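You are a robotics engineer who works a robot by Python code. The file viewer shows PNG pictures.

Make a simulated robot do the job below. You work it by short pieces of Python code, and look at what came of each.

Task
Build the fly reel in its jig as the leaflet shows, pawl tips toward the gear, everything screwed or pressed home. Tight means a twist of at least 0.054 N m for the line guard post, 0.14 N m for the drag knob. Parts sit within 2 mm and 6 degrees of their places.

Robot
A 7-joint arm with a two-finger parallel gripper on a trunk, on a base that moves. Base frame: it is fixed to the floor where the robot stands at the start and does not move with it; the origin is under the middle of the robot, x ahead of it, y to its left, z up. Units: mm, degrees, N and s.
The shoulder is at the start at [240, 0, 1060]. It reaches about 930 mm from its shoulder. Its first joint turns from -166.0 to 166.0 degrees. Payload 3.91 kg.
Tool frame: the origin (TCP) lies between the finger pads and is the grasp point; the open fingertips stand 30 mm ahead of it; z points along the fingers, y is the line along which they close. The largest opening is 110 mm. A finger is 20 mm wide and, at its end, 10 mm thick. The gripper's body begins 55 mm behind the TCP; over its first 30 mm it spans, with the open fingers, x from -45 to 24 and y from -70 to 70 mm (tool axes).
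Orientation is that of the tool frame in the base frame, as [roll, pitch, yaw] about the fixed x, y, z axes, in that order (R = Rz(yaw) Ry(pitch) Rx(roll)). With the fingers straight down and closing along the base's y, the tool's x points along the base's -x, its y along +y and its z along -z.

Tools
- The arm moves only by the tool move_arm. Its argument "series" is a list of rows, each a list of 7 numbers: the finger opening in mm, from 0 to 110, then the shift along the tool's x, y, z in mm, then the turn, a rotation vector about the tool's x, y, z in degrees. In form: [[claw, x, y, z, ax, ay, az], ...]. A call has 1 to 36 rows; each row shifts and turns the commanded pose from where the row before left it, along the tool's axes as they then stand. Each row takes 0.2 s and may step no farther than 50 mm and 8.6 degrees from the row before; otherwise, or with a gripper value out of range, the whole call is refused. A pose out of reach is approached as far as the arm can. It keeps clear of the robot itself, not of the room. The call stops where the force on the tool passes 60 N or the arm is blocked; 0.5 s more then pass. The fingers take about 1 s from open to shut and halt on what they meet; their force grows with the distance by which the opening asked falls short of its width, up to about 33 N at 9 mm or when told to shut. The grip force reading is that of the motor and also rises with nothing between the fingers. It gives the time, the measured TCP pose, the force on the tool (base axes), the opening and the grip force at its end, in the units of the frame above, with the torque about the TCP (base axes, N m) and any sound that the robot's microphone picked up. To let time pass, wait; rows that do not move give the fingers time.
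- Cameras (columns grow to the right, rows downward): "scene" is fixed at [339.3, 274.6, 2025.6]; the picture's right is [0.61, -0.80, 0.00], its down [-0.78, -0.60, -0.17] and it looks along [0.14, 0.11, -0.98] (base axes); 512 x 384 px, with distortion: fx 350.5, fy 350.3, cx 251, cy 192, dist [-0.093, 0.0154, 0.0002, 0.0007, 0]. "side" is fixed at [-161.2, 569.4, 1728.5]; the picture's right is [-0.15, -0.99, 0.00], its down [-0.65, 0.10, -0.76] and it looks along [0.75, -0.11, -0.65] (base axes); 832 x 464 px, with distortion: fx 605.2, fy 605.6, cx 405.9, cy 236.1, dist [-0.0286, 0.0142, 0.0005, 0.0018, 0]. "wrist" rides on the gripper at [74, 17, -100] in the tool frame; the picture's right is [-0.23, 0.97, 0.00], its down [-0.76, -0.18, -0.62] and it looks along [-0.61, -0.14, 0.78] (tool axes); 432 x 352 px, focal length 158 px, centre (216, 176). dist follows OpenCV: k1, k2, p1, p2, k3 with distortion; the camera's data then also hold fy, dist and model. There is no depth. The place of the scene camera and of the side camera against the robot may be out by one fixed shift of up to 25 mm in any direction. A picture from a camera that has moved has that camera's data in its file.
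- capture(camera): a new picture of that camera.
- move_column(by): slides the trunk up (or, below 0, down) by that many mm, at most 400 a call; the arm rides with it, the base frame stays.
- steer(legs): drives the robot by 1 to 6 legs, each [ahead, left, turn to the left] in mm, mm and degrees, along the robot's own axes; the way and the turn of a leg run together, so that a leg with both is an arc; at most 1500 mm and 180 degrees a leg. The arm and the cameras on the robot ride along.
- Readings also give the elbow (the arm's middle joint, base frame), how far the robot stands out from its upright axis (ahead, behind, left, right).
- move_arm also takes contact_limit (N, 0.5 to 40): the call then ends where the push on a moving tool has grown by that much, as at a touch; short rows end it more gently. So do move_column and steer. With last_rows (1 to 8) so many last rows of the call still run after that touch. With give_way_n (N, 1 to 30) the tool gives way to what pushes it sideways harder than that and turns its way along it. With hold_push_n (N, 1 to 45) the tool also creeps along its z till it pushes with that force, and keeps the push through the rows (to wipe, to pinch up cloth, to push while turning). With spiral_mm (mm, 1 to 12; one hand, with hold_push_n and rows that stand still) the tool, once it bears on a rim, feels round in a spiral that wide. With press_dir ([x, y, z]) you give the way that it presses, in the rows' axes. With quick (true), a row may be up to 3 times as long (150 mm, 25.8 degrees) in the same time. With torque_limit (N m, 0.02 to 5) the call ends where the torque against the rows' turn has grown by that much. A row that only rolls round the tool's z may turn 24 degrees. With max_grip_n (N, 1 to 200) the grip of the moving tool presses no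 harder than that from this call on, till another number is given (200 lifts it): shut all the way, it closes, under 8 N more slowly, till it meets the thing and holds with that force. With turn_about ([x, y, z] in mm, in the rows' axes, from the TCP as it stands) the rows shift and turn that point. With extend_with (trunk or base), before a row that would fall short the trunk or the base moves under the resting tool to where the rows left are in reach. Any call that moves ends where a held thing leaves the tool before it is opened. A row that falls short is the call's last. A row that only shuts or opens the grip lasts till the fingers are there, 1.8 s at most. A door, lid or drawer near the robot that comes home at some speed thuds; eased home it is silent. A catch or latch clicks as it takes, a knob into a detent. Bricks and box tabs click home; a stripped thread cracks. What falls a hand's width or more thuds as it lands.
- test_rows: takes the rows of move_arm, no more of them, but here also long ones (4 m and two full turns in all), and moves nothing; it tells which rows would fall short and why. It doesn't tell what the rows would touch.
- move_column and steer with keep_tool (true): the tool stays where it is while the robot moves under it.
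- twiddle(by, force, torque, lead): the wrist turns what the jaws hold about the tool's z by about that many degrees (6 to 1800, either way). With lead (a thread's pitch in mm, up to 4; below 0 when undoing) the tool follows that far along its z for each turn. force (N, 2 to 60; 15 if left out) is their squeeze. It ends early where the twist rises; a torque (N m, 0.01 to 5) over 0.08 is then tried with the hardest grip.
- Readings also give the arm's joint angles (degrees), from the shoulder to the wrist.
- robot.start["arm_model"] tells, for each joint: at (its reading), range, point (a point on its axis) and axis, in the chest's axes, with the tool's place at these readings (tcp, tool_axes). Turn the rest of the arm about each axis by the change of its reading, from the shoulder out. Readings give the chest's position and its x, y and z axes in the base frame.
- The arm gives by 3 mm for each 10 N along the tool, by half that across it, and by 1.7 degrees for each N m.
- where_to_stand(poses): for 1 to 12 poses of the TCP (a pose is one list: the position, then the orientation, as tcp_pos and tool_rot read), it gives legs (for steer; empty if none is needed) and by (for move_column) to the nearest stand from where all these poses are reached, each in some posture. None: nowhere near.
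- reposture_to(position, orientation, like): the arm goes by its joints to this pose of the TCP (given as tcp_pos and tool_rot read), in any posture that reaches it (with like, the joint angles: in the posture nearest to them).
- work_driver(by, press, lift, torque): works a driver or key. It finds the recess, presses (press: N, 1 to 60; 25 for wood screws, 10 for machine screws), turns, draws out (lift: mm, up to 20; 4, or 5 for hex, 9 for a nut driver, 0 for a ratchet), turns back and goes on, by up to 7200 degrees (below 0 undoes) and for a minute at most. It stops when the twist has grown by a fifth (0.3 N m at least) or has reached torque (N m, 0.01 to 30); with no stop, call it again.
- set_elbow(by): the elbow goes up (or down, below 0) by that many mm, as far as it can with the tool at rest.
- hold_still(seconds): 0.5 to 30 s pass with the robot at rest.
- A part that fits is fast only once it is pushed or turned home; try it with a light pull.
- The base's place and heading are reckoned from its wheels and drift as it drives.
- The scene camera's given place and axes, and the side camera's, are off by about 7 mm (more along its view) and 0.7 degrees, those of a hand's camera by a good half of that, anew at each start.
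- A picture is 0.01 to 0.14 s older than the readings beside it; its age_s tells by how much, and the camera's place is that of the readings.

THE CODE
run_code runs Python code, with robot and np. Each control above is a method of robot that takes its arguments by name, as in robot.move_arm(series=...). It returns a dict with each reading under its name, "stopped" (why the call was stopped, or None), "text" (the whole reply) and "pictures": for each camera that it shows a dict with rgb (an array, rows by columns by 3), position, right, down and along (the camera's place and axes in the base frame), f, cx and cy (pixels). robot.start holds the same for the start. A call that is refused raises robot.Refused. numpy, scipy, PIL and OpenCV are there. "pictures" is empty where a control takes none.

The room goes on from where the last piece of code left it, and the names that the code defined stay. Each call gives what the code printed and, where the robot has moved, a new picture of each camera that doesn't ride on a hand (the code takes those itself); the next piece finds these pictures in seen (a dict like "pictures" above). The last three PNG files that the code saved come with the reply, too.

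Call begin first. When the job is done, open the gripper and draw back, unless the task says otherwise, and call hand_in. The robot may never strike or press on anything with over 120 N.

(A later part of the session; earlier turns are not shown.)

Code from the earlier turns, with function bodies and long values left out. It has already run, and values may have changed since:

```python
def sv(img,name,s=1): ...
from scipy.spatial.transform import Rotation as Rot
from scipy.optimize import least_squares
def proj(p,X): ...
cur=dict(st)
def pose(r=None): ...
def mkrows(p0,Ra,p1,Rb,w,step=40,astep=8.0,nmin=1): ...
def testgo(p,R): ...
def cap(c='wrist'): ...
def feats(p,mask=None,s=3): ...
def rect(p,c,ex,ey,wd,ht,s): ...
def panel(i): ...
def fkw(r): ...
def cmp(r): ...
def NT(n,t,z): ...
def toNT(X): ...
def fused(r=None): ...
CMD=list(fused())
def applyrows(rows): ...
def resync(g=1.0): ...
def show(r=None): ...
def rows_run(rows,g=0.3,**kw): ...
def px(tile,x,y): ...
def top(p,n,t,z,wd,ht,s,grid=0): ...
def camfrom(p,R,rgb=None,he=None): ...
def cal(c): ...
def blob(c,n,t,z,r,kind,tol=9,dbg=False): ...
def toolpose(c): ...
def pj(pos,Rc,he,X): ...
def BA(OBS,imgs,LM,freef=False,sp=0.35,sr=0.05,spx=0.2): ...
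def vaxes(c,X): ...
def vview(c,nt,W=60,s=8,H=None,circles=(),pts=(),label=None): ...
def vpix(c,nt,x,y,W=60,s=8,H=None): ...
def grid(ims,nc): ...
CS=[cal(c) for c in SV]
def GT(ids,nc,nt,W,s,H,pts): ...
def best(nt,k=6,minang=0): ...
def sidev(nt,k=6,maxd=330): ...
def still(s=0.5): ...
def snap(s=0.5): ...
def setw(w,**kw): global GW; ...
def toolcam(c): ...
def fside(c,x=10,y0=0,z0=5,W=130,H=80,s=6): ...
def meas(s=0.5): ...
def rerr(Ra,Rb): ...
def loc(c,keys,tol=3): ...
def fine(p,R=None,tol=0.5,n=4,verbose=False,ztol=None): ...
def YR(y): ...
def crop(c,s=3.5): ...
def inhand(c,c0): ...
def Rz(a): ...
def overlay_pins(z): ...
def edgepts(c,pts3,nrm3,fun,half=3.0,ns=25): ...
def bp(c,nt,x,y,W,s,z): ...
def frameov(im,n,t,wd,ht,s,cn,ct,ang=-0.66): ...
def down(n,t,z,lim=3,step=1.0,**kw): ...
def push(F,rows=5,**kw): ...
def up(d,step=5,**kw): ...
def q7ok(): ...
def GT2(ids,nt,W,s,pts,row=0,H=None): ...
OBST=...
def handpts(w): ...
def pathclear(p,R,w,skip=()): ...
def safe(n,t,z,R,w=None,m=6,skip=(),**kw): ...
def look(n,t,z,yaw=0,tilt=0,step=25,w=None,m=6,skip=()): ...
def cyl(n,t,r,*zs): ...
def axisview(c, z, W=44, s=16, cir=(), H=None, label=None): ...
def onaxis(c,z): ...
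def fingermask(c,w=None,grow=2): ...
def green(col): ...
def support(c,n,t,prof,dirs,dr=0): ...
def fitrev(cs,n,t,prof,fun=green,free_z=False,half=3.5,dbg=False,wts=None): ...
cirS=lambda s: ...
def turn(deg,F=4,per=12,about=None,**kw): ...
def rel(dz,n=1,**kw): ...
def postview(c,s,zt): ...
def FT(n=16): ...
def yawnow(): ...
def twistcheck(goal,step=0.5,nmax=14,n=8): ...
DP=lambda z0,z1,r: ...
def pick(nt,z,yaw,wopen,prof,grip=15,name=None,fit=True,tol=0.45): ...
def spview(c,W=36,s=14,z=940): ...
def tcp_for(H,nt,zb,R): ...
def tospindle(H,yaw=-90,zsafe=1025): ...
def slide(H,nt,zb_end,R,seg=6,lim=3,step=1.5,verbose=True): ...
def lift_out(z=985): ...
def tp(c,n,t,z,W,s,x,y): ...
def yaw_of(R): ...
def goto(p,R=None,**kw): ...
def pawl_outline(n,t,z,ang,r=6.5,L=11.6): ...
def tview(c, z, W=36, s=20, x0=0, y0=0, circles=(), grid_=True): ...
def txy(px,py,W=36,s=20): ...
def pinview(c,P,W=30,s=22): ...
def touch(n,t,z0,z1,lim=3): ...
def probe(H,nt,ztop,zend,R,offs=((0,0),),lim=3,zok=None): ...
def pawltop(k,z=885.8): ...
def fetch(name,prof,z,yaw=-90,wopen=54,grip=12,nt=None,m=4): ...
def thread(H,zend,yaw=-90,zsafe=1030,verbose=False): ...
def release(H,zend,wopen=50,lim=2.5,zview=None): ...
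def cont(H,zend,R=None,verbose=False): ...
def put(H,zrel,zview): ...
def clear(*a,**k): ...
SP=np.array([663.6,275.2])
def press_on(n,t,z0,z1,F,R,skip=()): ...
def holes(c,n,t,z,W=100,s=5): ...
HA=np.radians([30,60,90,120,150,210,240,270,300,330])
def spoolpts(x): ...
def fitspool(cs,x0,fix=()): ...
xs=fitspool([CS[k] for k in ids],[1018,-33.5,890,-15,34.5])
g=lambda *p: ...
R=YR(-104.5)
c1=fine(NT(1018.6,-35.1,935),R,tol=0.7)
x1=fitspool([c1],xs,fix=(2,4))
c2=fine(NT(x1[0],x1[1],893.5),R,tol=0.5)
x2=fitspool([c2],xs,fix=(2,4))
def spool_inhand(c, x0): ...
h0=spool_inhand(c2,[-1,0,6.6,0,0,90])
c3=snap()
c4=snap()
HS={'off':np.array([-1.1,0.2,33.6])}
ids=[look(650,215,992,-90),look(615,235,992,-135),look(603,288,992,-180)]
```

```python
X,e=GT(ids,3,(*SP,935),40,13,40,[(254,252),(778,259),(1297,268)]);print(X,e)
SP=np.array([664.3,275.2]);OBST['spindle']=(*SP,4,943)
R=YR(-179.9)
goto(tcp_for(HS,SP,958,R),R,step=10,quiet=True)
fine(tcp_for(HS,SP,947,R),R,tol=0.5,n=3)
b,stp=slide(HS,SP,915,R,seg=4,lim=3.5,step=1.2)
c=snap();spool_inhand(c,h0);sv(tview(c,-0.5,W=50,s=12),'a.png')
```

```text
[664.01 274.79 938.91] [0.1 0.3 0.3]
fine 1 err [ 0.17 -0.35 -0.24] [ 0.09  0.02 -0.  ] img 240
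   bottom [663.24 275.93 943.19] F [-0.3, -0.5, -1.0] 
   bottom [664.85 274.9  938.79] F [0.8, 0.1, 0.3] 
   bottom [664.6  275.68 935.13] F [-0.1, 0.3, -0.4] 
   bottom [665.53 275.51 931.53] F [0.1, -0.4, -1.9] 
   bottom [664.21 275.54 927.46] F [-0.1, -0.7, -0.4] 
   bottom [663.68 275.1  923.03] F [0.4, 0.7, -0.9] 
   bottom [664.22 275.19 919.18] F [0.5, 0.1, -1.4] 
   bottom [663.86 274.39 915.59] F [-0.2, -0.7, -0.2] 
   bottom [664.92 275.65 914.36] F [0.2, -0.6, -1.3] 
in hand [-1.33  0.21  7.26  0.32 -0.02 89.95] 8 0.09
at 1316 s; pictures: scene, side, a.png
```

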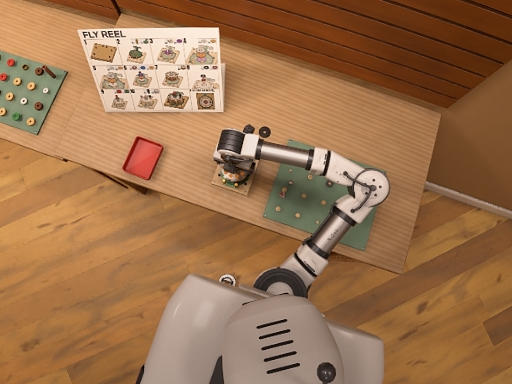

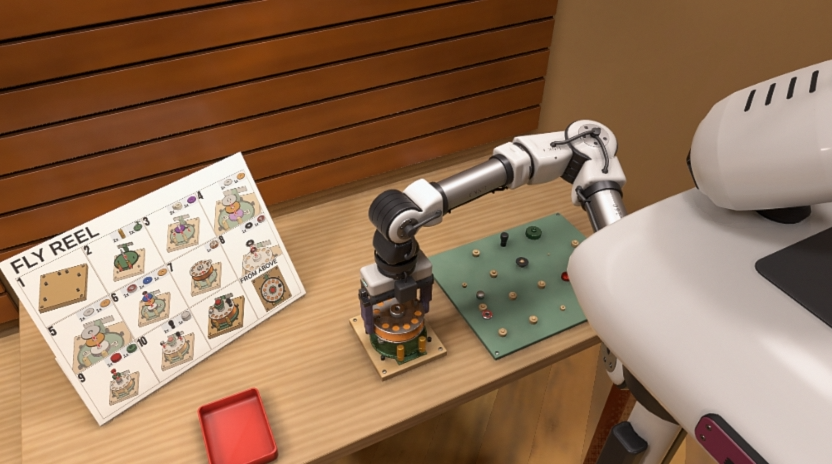

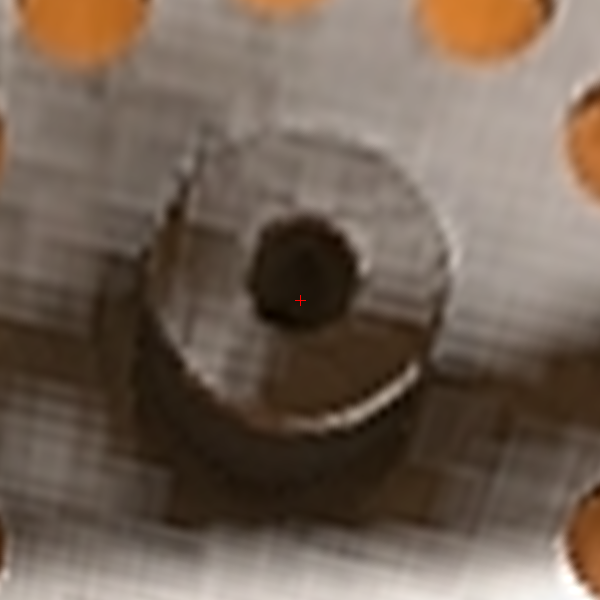

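```python
SP=np.array([664.2,275.1])
b,stp=slide(HS,SP,884,R,seg=3,lim=3.5,step=0.9)
c=snap();show();spool_inhand(c,h0);sv(vview(c,(*SP,915),140,6),'a.png')
```

```text
bottom [664.08 274.75 911.75] F [0.3, -0.3, 0.4] 
   bottom [664.47 274.62 911.3 ] F [-0.5, 0.4, -0.4] STOP
t 1318.8 NT [665.08 276.05 945.78] rot [-179.9, 0.0, 17.7] F [0.0, 0.5, -0.5] T [0.01, 0.0, 0.02] w 97.2 gf 19.2 q [27, 105, -83, 123, -74, 87, 96] ez 1158.5 stop None
in hand [-1.26  0.26  7.16  0.54 -0.2  89.95] 9 0.17
at 1319 s; pictures: scene, side, a.png
```

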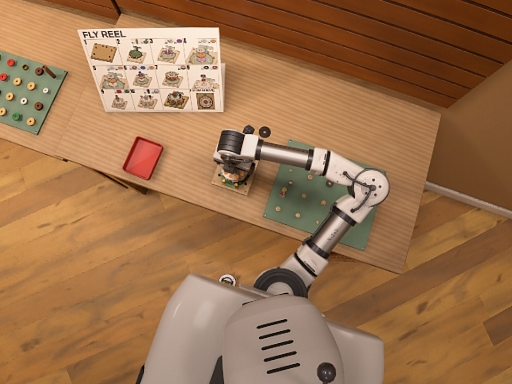

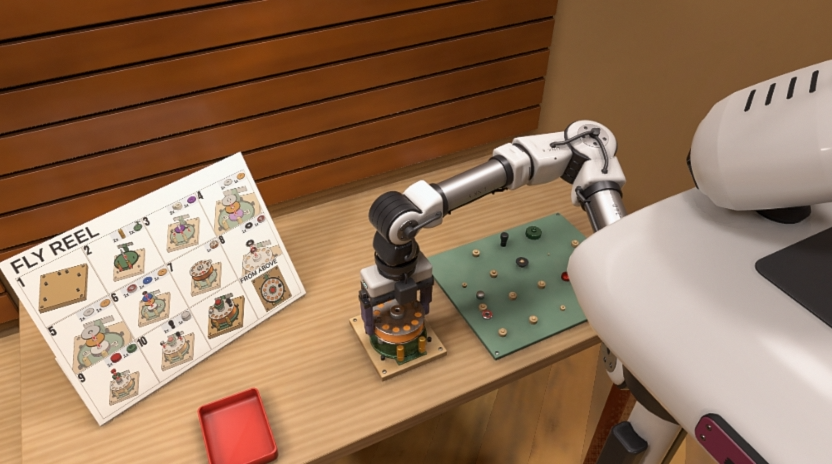

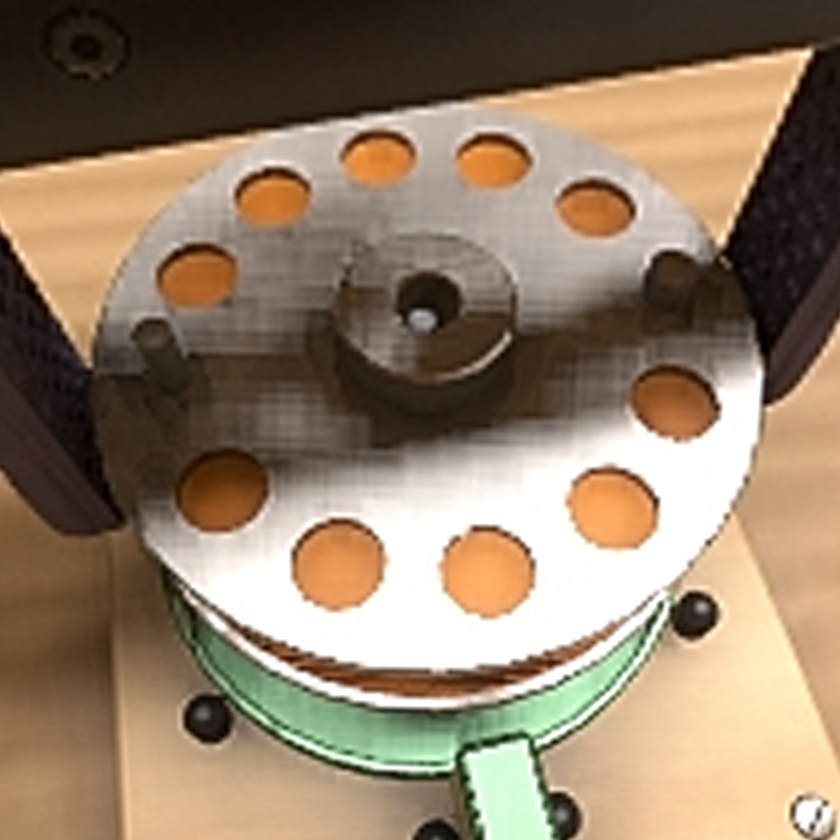

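```python
SP=np.array([664.35,274.9]);HS['off']=np.array([-1.2,0.25,33.8])
rel(1.2)
fine(tcp_for(HS,SP,913,R),R,tol=0.35,n=4,ztol=1.0)
b,stp=slide(HS,SP,884,R,seg=3,lim=3.5,step=0.9)
c=snap();show();spool_inhand(c,h0);sv(vview(c,(*SP,915),140,6),'a.png')
```

```text
t 1319.6 NT [665.09 276.09 945.78] rot [-179.9, 0.0, 17.7] F [1.0, 0.2, -0.5] T [0.0, -0.01, -0.03] w 97.2 gf 19.7 q [27, 105, -83, 123, -74, 87, 96] ez 1158.5 stop None
   mean F [0.48, -0.33, -0.32]
fine 4 err [ 0.17 -0.44  0.24] [ 0.14  0.03 -0.03] img 243
   bottom [664.54 274.5  910.14] F [-0.4, 0.5, -0.5] 
   bottom [664.32 274.52 907.3 ] F [0.3, 0.0, -0.2] 
   bottom [664.95 275.68 904.62] F [-0.1, 0.0, -0.7] 
   bottom [664.94 275.66 901.95] F [0.3, -0.1, -0.5] 
   bottom [664.72 274.48 897.46] F [-0.2, 0.5, -0.5] 
   bottom [663.69 274.59 894.77] F [0.0, 0.4, -0.8] 
   bottom [663.49 276.31 891.46] F [0.0, -1.0, -0.5] 
   bottom [665.   275.48 888.24] F [-0.1, 0.0, -1.9] 
   bottom [663.95 274.89 887.46] F [-0.7, 0.1, 0.1] STOP
t 1335.2 NT [665.15 275.06 921.33] rot [-179.9, 0.0, 17.7] F [0.1, 0.9, 0.1] T [0.01, -0.03, 0.02] w 97.2 gf 19.3 q [27, 103, -86, 124, -77, 85, 97] ez 1143.4 stop None
in hand [-1.33  0.25  7.1   0.63 -0.13 89.96] 8 0.19
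at 1335 s; pictures: scene, side, a.png
```

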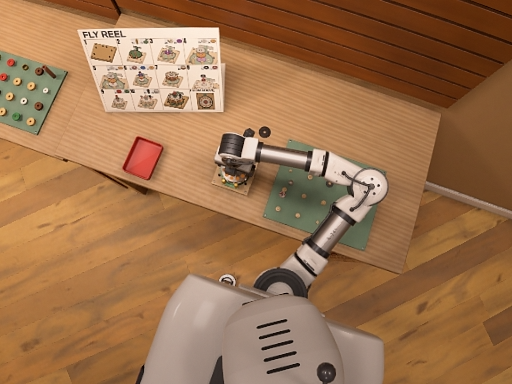

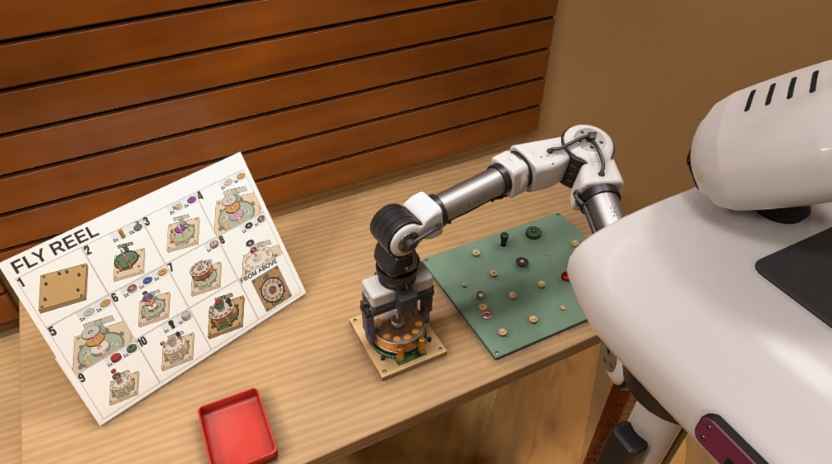

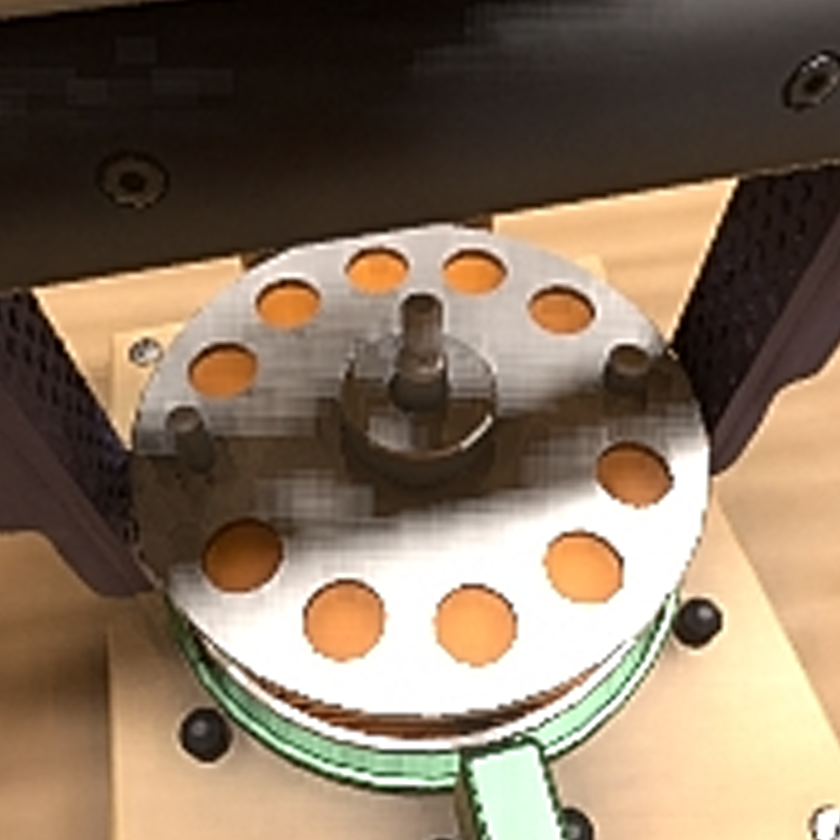

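```python
push(6,rows=4);m,Rm=fused();print('bottom',toNT(m+Rm@HS['off']));rel(2.0)
setw(104);setw(110);resync(1);lift_out(985)
OBST['spool']=(*SP,49,916);OBST['hub']=(*SP,13,923);OBST['pinA']=(SP[0],SP[1]-36,3,927);OBST['pinB']=(SP[0],SP[1]+36,3,924)
ids=[look(650,276,990,-180),look(663,260,990,-90),look(680,276,990,0)]
xs=fitspool([CS[k] for k in ids],[*SP,914.3,-90.5,35.95])
sv(np.hstack([vview(CS[k],(*SP,915),125,4.2,label=k) for k in ids]),'a.png')
BL=np.array([634.0,101.5])
safe(680,276,1005,YR(0),w=40);safe(*BL,1000,YR(0))
ids2=[look(*BL,935,0),look(*BL,935,-90),look(*BL,935,-180)]
sv(np.hstack([top(CS[k],640,101.5,876.2,50,50,10,5) for k in ids2]),'b.png')
```

```text
t 1336.2 NT [665.06 275.1  920.83] rot [-179.9, 0.0, 17.7] F [0.3, 0.0, 5.5] T [-0.03, 0.02, 0.0] w 97.2 gf 19.1 q [27, 103, -86, 124, -77, 85, 97] ez 1146.2 stop None
bottom [663.85 274.95 887.03]
t 1337.1 NT [665.15 275.06 921.26] rot [-179.9, 0.0, 17.7] F [0.3, 0.2, 0.4] T [0.05, 0.01, 0.01] w 97.2 gf 19.1 q [27, 103, -86, 124, -77, 85, 97] ez 1145.8 stop None
   mean F [-0.01, 0.27, 0.24]
245 (650, 276, 990, -180) [ 28. 108. -78. 123. -68.  90.  97.] 1182.8
246 (663, 260, 990, -90) [ 28.  99. -73. 122. -73.  99.   7.] 1132.8
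247 (680, 276, 990, 0) [ 26. 100. -74. 118. -74.  99. -84.] 1132.9
spool [663.17 275.22 912.64 -90.29  36.3 ] [5, 10, 7] rms 0.26
248 (np.float64(634.0), np.float64(101.5), 935, 0) [ 60.  98. -77. 141. -75.  92. -98.] 1115.4
249 (np.float64(634.0), np.float64(101.5), 935, -90) [ 63. 109. -80. 141. -71.  81. -12.] 1182.3
250 (np.float64(634.0), np.float64(101.5), 935, -180) [ 63. 108. -80. 141. -71.  82.  78.] 1178.2
at 1364 s; pictures: scene, side, a.png, b.png
```

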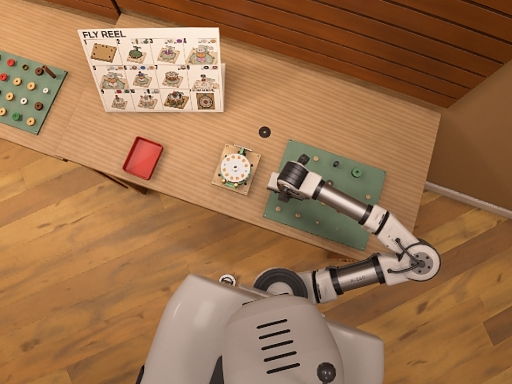

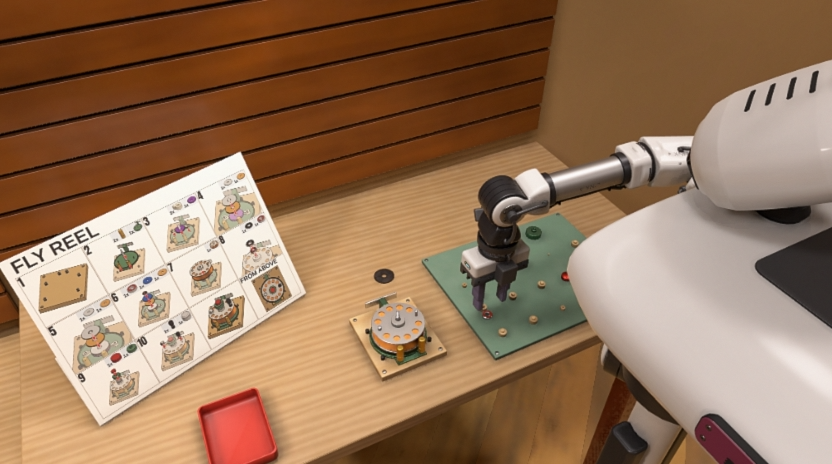

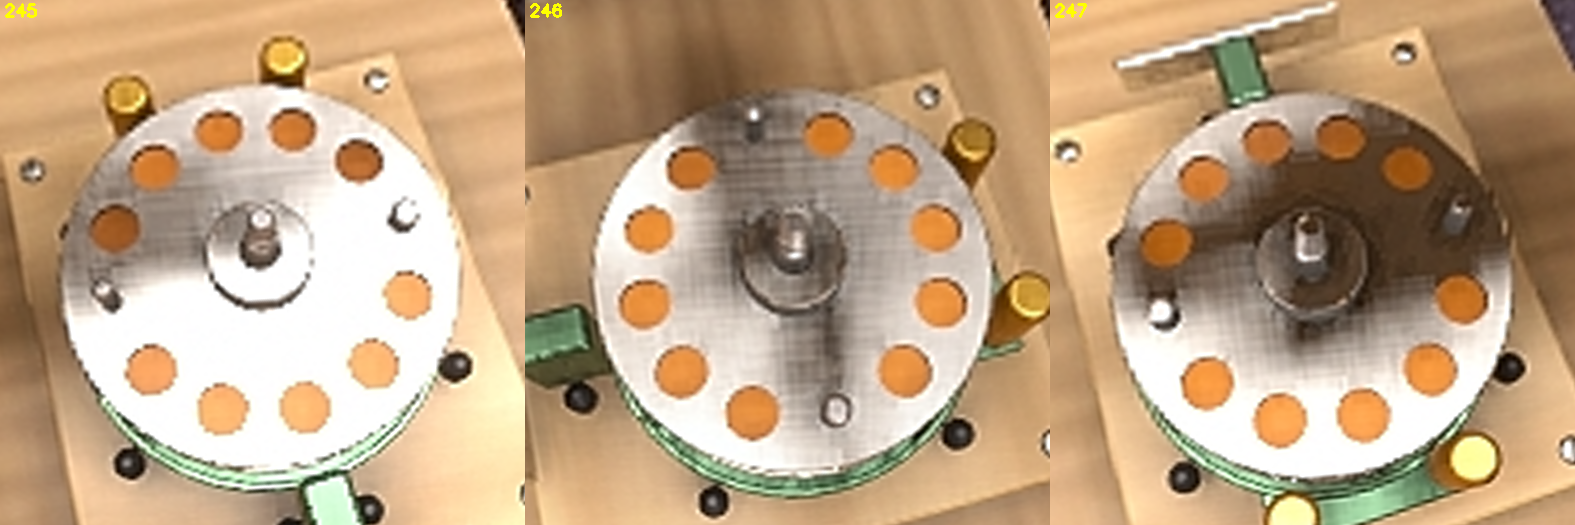

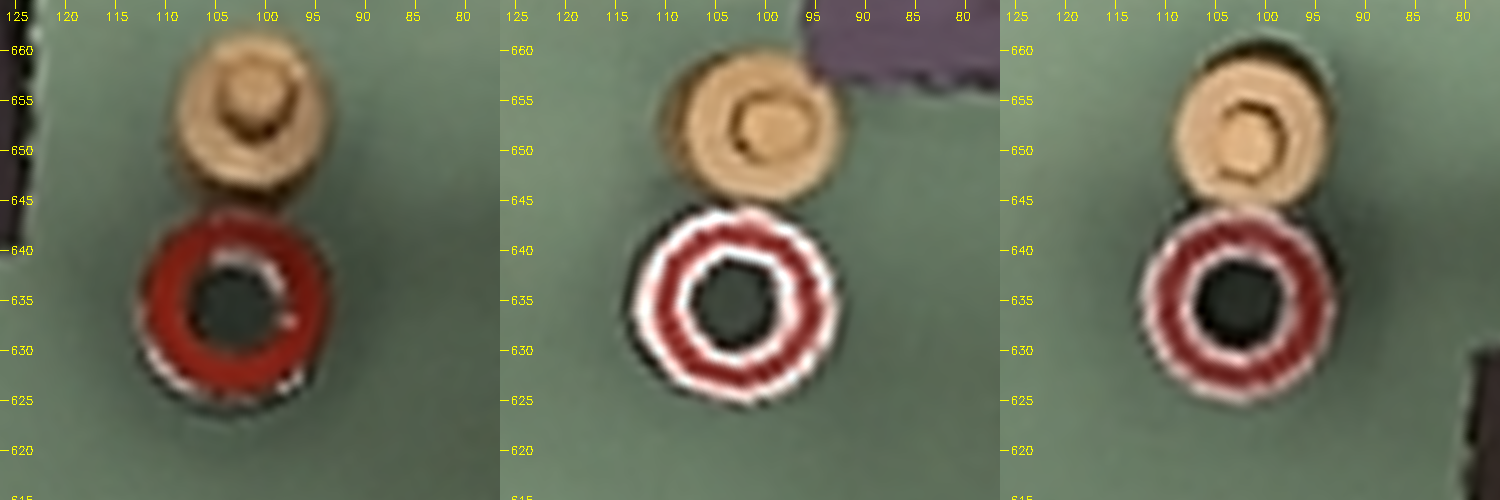

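```python
BL=np.array([634.5,102.9]);OBST['st1']=(652.3,101.5,8,883)
safe(*BL,935,YR(-90));safe(*BL,925,YR(0),w=32);fine(NT(*BL,912),YR(0),tol=0.7)
print(clear(NT(*BL,901),YR(0),32))
H=pick(BL,901.2,0,32,[(871,10),(876.0,10)],grip=15,fit=False)
zt=H['off'][2]-5.0;print(H['off'],zt)
sv(tview(CS[-1],zt,W=30,s=20,circles=[(H['off'][0],0,4.7),(H['off'][0],0,10)]),'b.png')
```

```text
fine 0 err [0.12 0.26 0.2 ] [ 0.13  0.01 -0.21] img 251
(8.7, 'st1')
fine 1 err [ 0.03  0.35 -0.42] [0.15 0.07 0.28] img 252
t 1377.3 NT [634.68 103.18 900.89] rot [179.9, 0.0, -162.6] F [-0.5, 0.0, -1.5] T [0.03, -0.01, 0.02] w 18.5 gf 15.1 q [59, 89, -81, 142, -84, 97, -96] ez 1056.8 stop None
t 1380.2 NT [633.21 101.95 940.15] rot [179.9, 0.0, -162.5] F [-0.6, 0.4, -0.3] T [0.0, 0.03, -0.01] w 18.5 gf 16.0 q [60, 95, -75, 141, -76, 96, -97] ez 1099.7 stop None
[ 0.02  0.   29.78] 24.78376006709394
at 1380 s; pictures: scene, side, a.png, b.png
```

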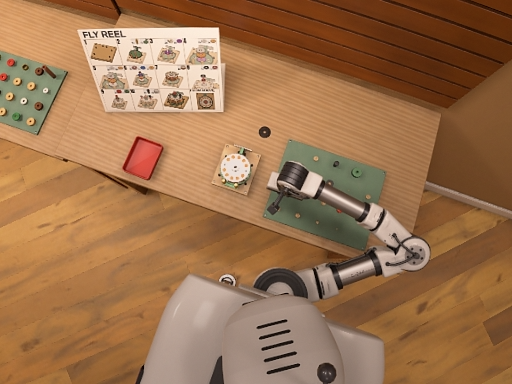

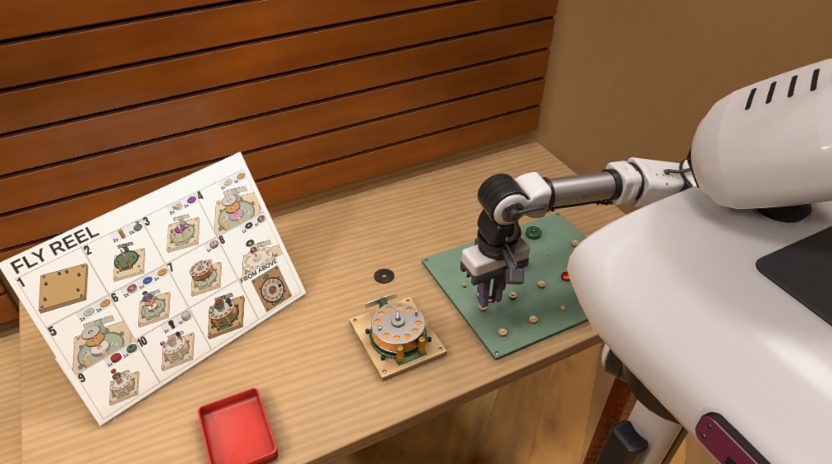

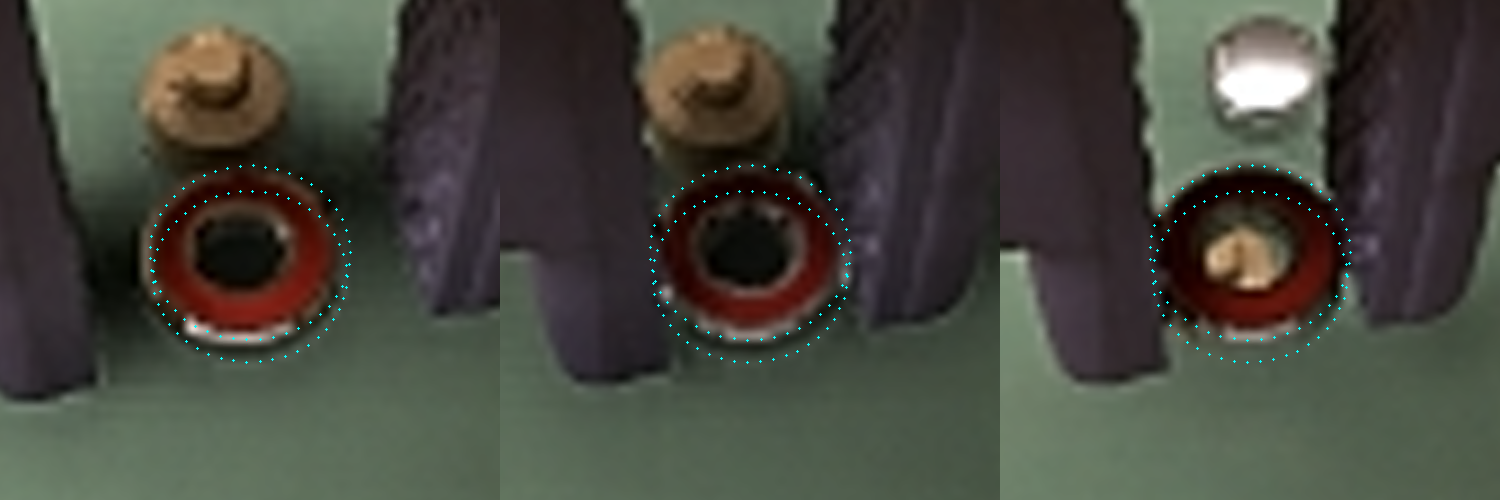

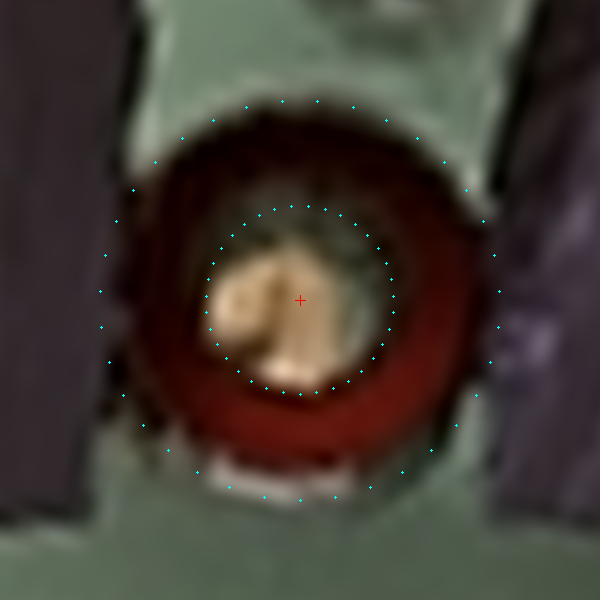

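```python
H['off'][:2]=[-0.15,0.1];SP=np.array([663.7,275.1])
R=YR(-90)
p=toNT(CMD[0]);safe(p[0],p[1],1005,CMD[1],m=0);safe(*SP,1005,R)
c0=snap();fine(tcp_for(H,SP,946,R),R,tol=0.5,n=2)
b,stp=slide(H,SP,933,R,seg=4.5,lim=3,step=1.0);c1=snap()
for k in range(3):
    b,stp=slide(H,SP,918,R,seg=2.7,lim=3,step=0.7)
    if b[2]<925: break
    rel(1.0)
c2=snap()
sv(np.hstack([spview(c0),spview(c1),vview(c2,(*SP,b[2]+3),56,9)]),'c.png')
```

```text
fine 2 err [-0.2  -0.66  0.2 ] [-0.25  0.12  0.02] img 256
   bottom [662.54 275.49 940.47] F [-0.1, 0.3, 0.0] 
   bottom [663.44 275.71 936.77] F [0.2, 0.7, -0.2] 
   bottom [662.57 274.36 933.21] F [-0.8, 1.6, -0.8] 
   bottom [663.09 274.96 930.24] F [-0.3, -0.2, -0.6] 
   bottom [664.5  275.08 927.58] F [0.3, 0.8, 0.4] 
   bottom [663.44 275.83 925.26] F [-0.9, -1.1, -0.3] 
   bottom [664.32 275.25 922.22] F [0.2, 0.7, 0.5] 
   bottom [664.59 275.52 922.04] F [0.1, -0.1, 0.1] STOP
at 1399 s; pictures: scene, side, c.png
```

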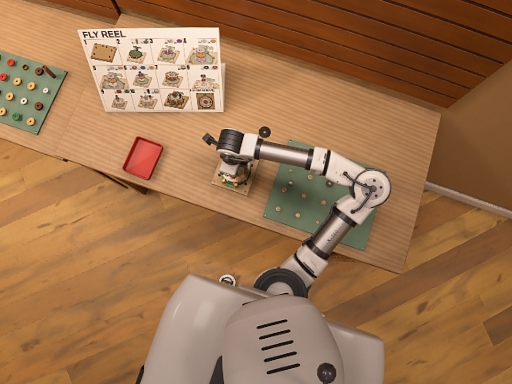

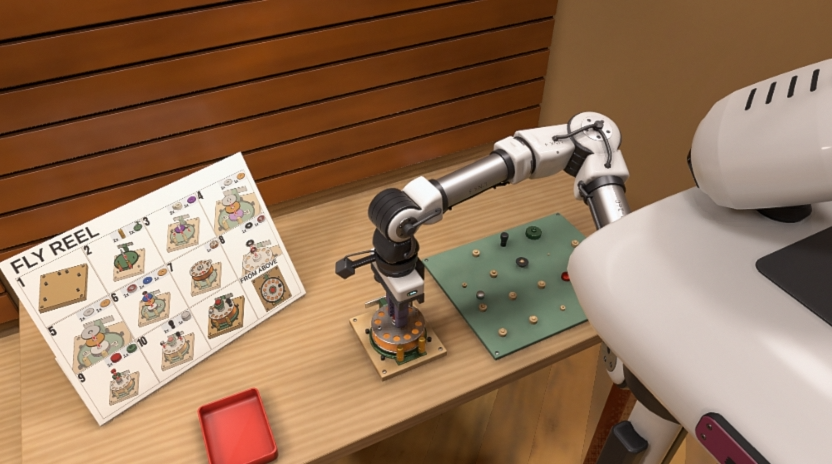

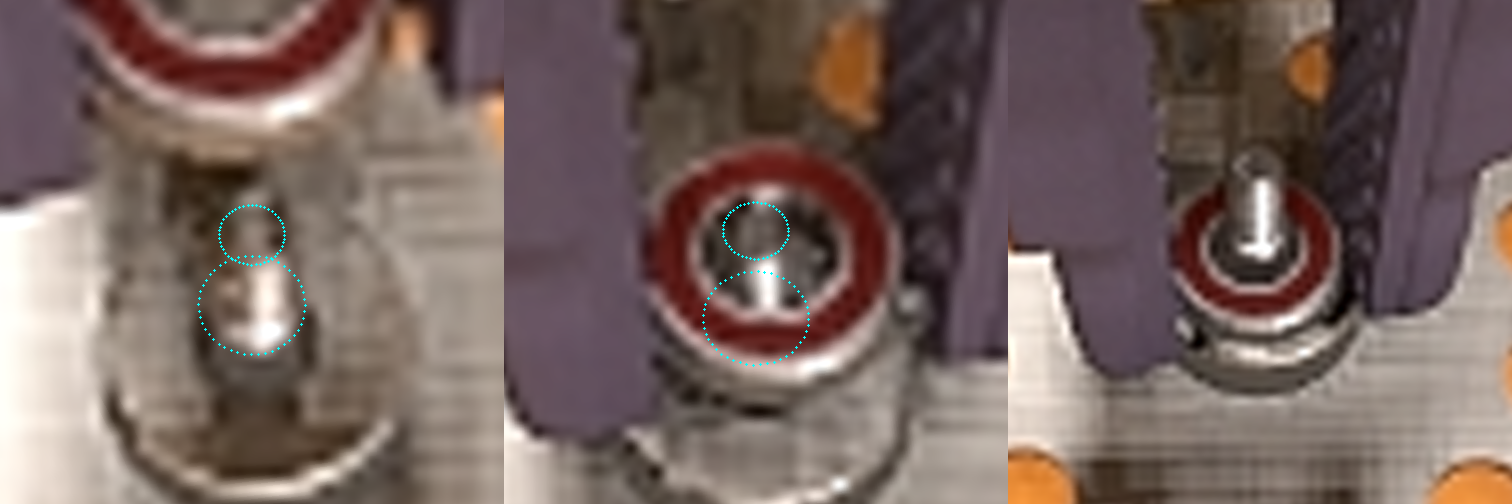

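```python
setw(30);resync(1);c=snap();lift_out(990)
sv(vview(c,(*SP,925),56,9),'b.png');OBST['hub']=(*SP,13,928)
H=fetch('black',DP(879.7,882.3,12.7),907.8,yaw=-90,wopen=38)
```

```text
fine 0 err [-0.06  0.41 -0.37] [-0.09  0.07  0.03] img 260
fit [718.25 -35.7   -0.19  -0.  ] n [48] rms 0.15
clear (25.0, 'handle')
fine 2 err [ 0.29 -0.22  0.28] [-0.08  0.05  0.04] img 261
fit [717.97 -36.4   -0.19   0.  ] n [41] rms 0.2
offset in tool [-0.44 -0.53 28.38]
t 1413.5 NT [718.64 -36.02 908.07] rot [-180.0, 0.1, 107.6] F [0.8, -0.4, -0.1] T [-0.03, -0.03, 0.0] w 26.5 gf 9.8 q [75, 96, -84, 126, -82, 91, -38] ez 1102.4 stop None
t 1416.4 NT [719.49 -35.3  948.46] rot [-180.0, 0.1, 107.6] F [0.2, -0.1, -0.7] T [0.01, 0.0, 0.03] w 26.5 gf 9.5 q [75, 98, -79, 125, -77, 94, -39] ez 1119.2 stop None
at 1416 s; pictures: scene, side, b.png, a.png
```

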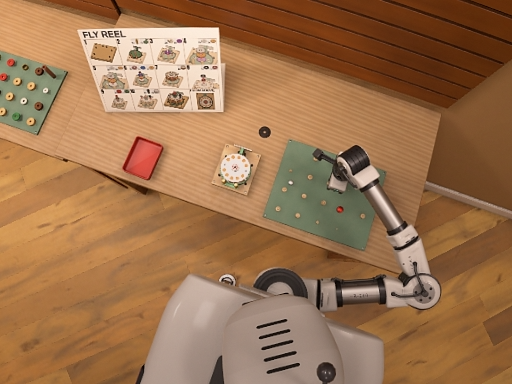

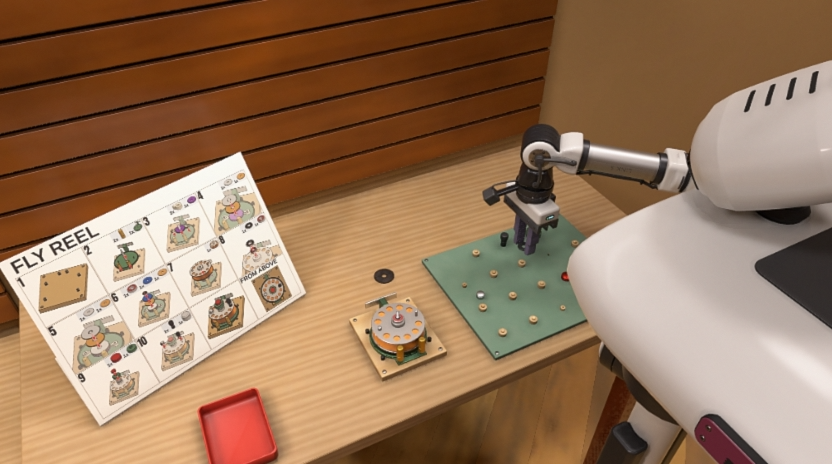

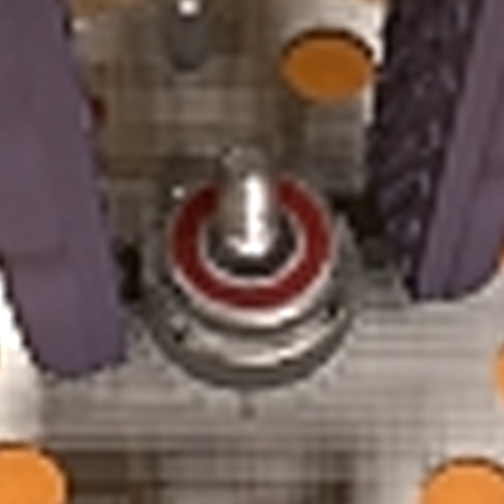

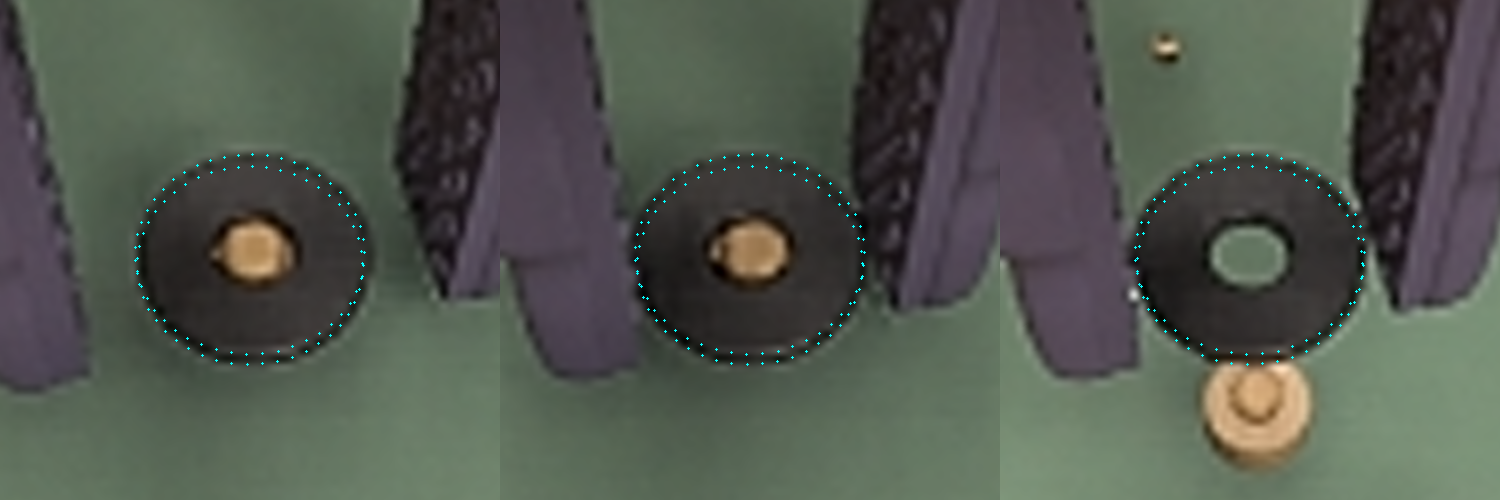

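```python
SP=np.array([663.6,275.1]);R=YR(-90)
p=toNT(CMD[0]);safe(p[0],p[1],1010,CMD[1],m=0);safe(*SP,1010,R)
c0=snap();fine(tcp_for(H,SP,946,R),R,tol=0.5,n=2)
b,stp=slide(H,SP,933,R,seg=4.5,lim=3,step=1.0);c1=snap()
for k in range(3):
    b,stp=slide(H,SP,922,R,seg=2.5,lim=3,step=0.6)
    if b[2]<928: break
    rel(1.0)
c2=snap()
sv(np.hstack([spview(c0),spview(c1),vview(c2,(*SP,b[2]+3),56,9)]),'c.png')
```

```text
fine 2 err [-0.34 -0.11  0.54] [-0.09  0.04  0.03] img 265
   bottom [663.22 274.24 941.95] F [-0.4, 0.7, 0.0] 
   bottom [663.19 274.73 938.21] F [-0.3, -0.4, -0.4] 
   bottom [663.52 274.99 932.66] F [0.2, -0.6, 0.1] 
   bottom [663.49 275.   932.66] F [-0.4, -0.3, -0.4] 
   bottom [663.74 274.98 930.48] F [0.1, 0.6, 1.0] 
   bottom [663.65 275.27 928.48] F [0.5, -0.9, 2.5] 
   bottom [663.83 275.1  927.35] F [0.3, 0.0, 0.0] STOP
at 1434 s; pictures: scene, side, c.png
```

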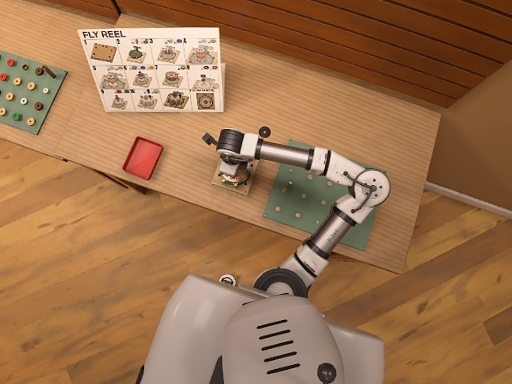

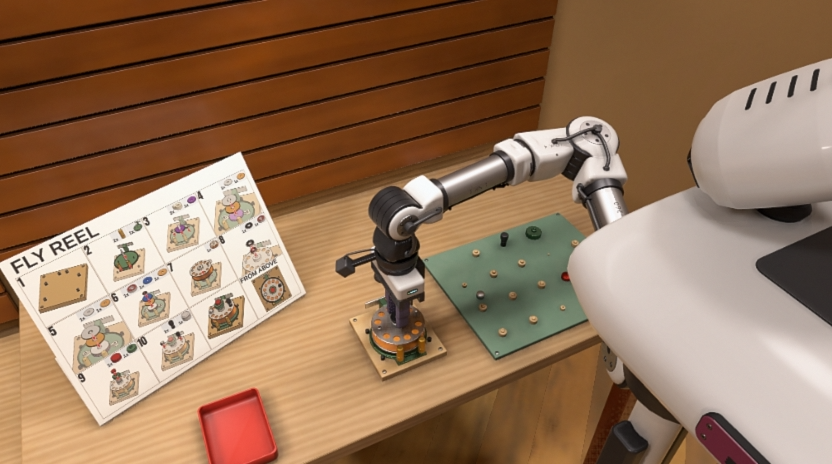

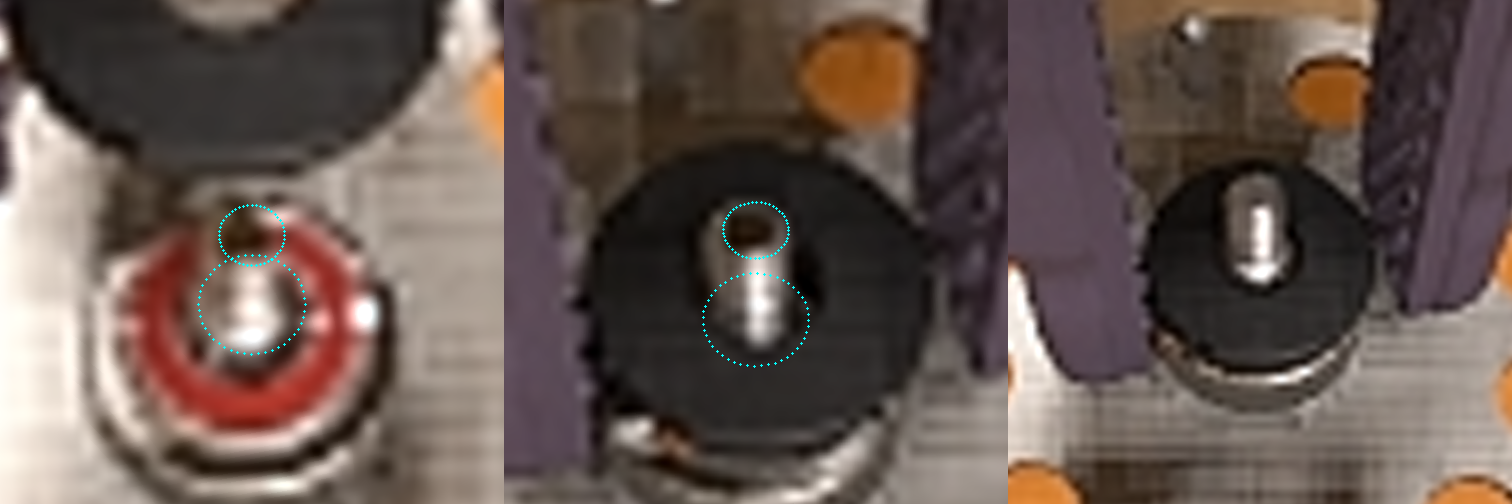

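```python
push(4,rows=4);m,Rm=fused();print('bottom',toNT(m+Rm@H['off']));rel(1.3)
setw(36);resync(1);c=snap();lift_out(990);OBST['hub']=(*SP,13.5,931)
ida=[look(663,320,975,-90,w=70),look(625,275,975,0)]
sv(np.hstack([vview(k,(*SP,928),50,10,circles=cyl(*SP,13,929.8)) for k in (c,CS[ida[0]],CS[ida[1]])]),'b.png')
KN=np.array([783.0,-106.0]);OBST['handle']=(785,-34,9,906)
safe(625,275,1005,YR(0));safe(*KN,1000,YR(0))
ids=[look(780,-106,945,0),look(783,-112,945,-90),look(783,-106,945,-180),look(783,-106,945,-240)]
sv(np.hstack([vview(CS[k],(*KN,880),48,8,label=k) for k in ids]),'a.png')
```

```text
t 1434.8 NT [663.89 275.58 955.14] rot [-180.0, 0.0, 107.6] F [0.1, -0.2, 4.5] T [-0.01, 0.0, -0.03] w 26.5 gf 10.1 q [28, 106, -83, 123, -73, 88, 6] ez 1164.4 stop None
bottom [663.84 275.13 926.76]
t 1435.7 NT [663.9  275.63 955.05] rot [-180.0, 0.0, 107.6] F [1.3, -0.2, 3.1] T [-0.02, -0.02, 0.0] w 26.5 gf 10.1 q [28, 106, -83, 123, -73, 88, 6] ez 1164.4 stop None
   mean F [0.44, 0.09, 2.81]
269 (663, 320, 975, -90) [ 20. 108. -82. 117. -71.  89.   8.] 1178.4
270 (625, 275, 975, 0) [ 25.  98. -74. 128. -74.  98. -75.] 1122.5
271 (780, -106, 945, 0) [  74.   97.  -82.  110.  -80.   95. -143.] 1114.7
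272 (783, -112, 945, -90) [ 75. 103. -87. 109. -76.  89. -56.] 1147.3
273 (783, -106, 945, -180) [ 75. 110. -91. 110. -72.  83.  34.] 1184.2
274 (783, -106, 945, -240) [ 75. 109. -90. 110. -72.  83.  94.] 1183.0
at 1462 s; pictures: scene, side, b.png, a.png
```

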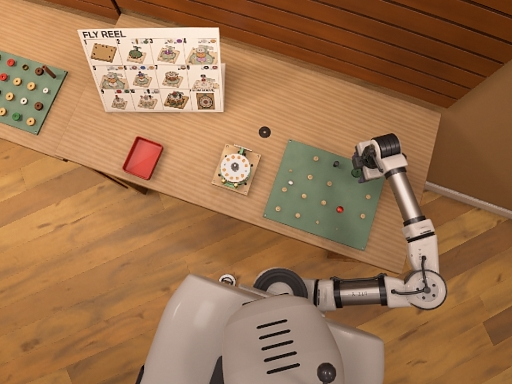

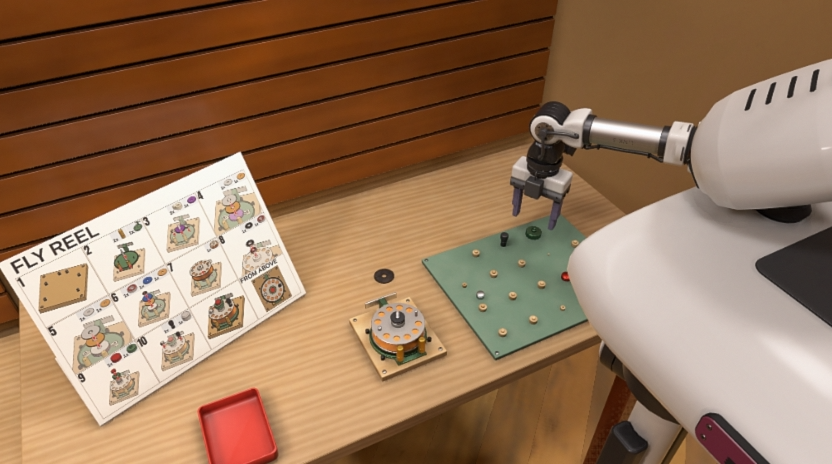

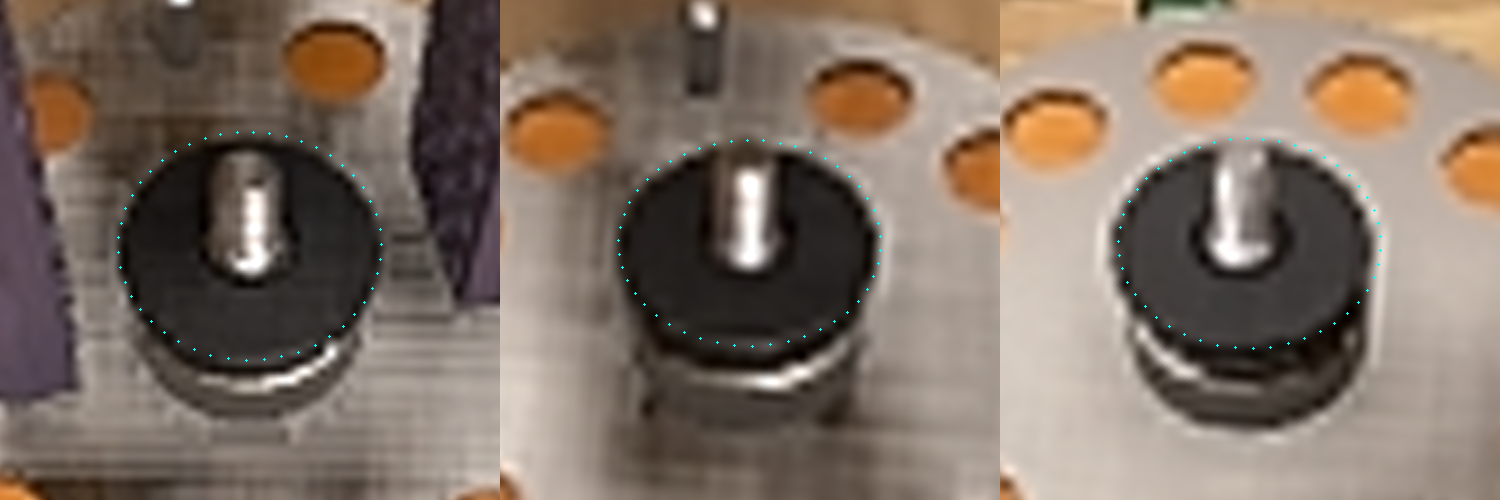

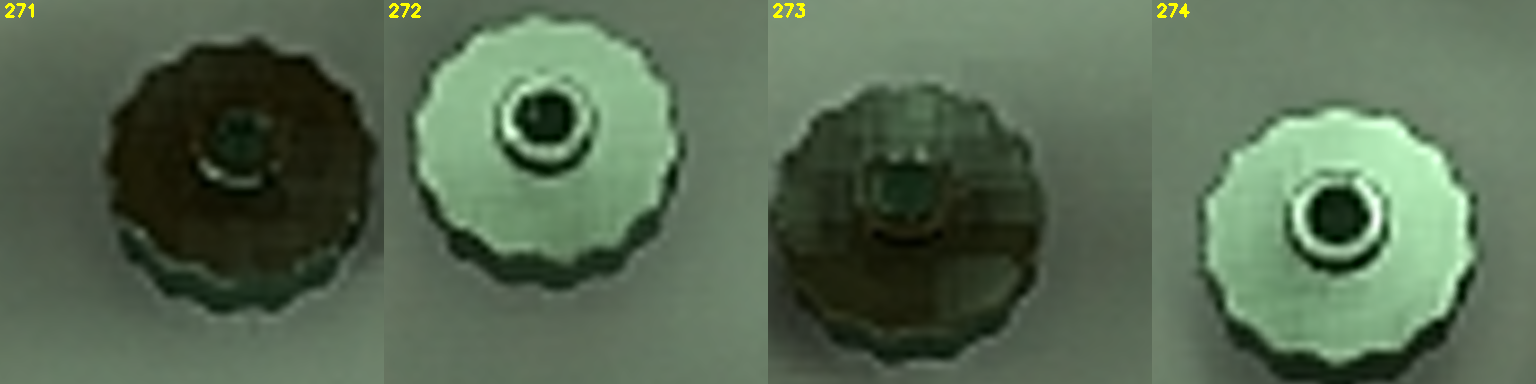

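```python
g=lambda *p:GT(ids,4,(*KN,880),48,8,48,p)
print('boss top',g((238,141),(546,116),(905,187),(1337,215)))
print('face centre',g((241,161),(546,139),(908,208),(1338,234)))
KN=np.array([782.3,-112.3])
sv(np.hstack([vview(CS[k],(*KN,880),44,8.7,label=k,circles=cyl(*KN,16.5,871,884)+cyl(*KN,5.5,889)) for k in ids]),'a.png')
sv(np.hstack([vview(CS[k],(781.7,-111.3,880),44,8.7,label=k,circles=cyl(781.7,-111.3,16.5,871,884)+cyl(781.7,-111.3,5.5,889)) for k in (13,16,27,35)]),'b.png')
```

```text
boss top (array([ 784.51, -112.71,  888.69]), array([0.6, 0.5, 0.3, 0.3]))
face centre (array([ 784.64, -112.76,  882.49]), array([0.1, 0.4, 0.2, 0.4]))
at 1462 s; pictures: a.png, b.png
```

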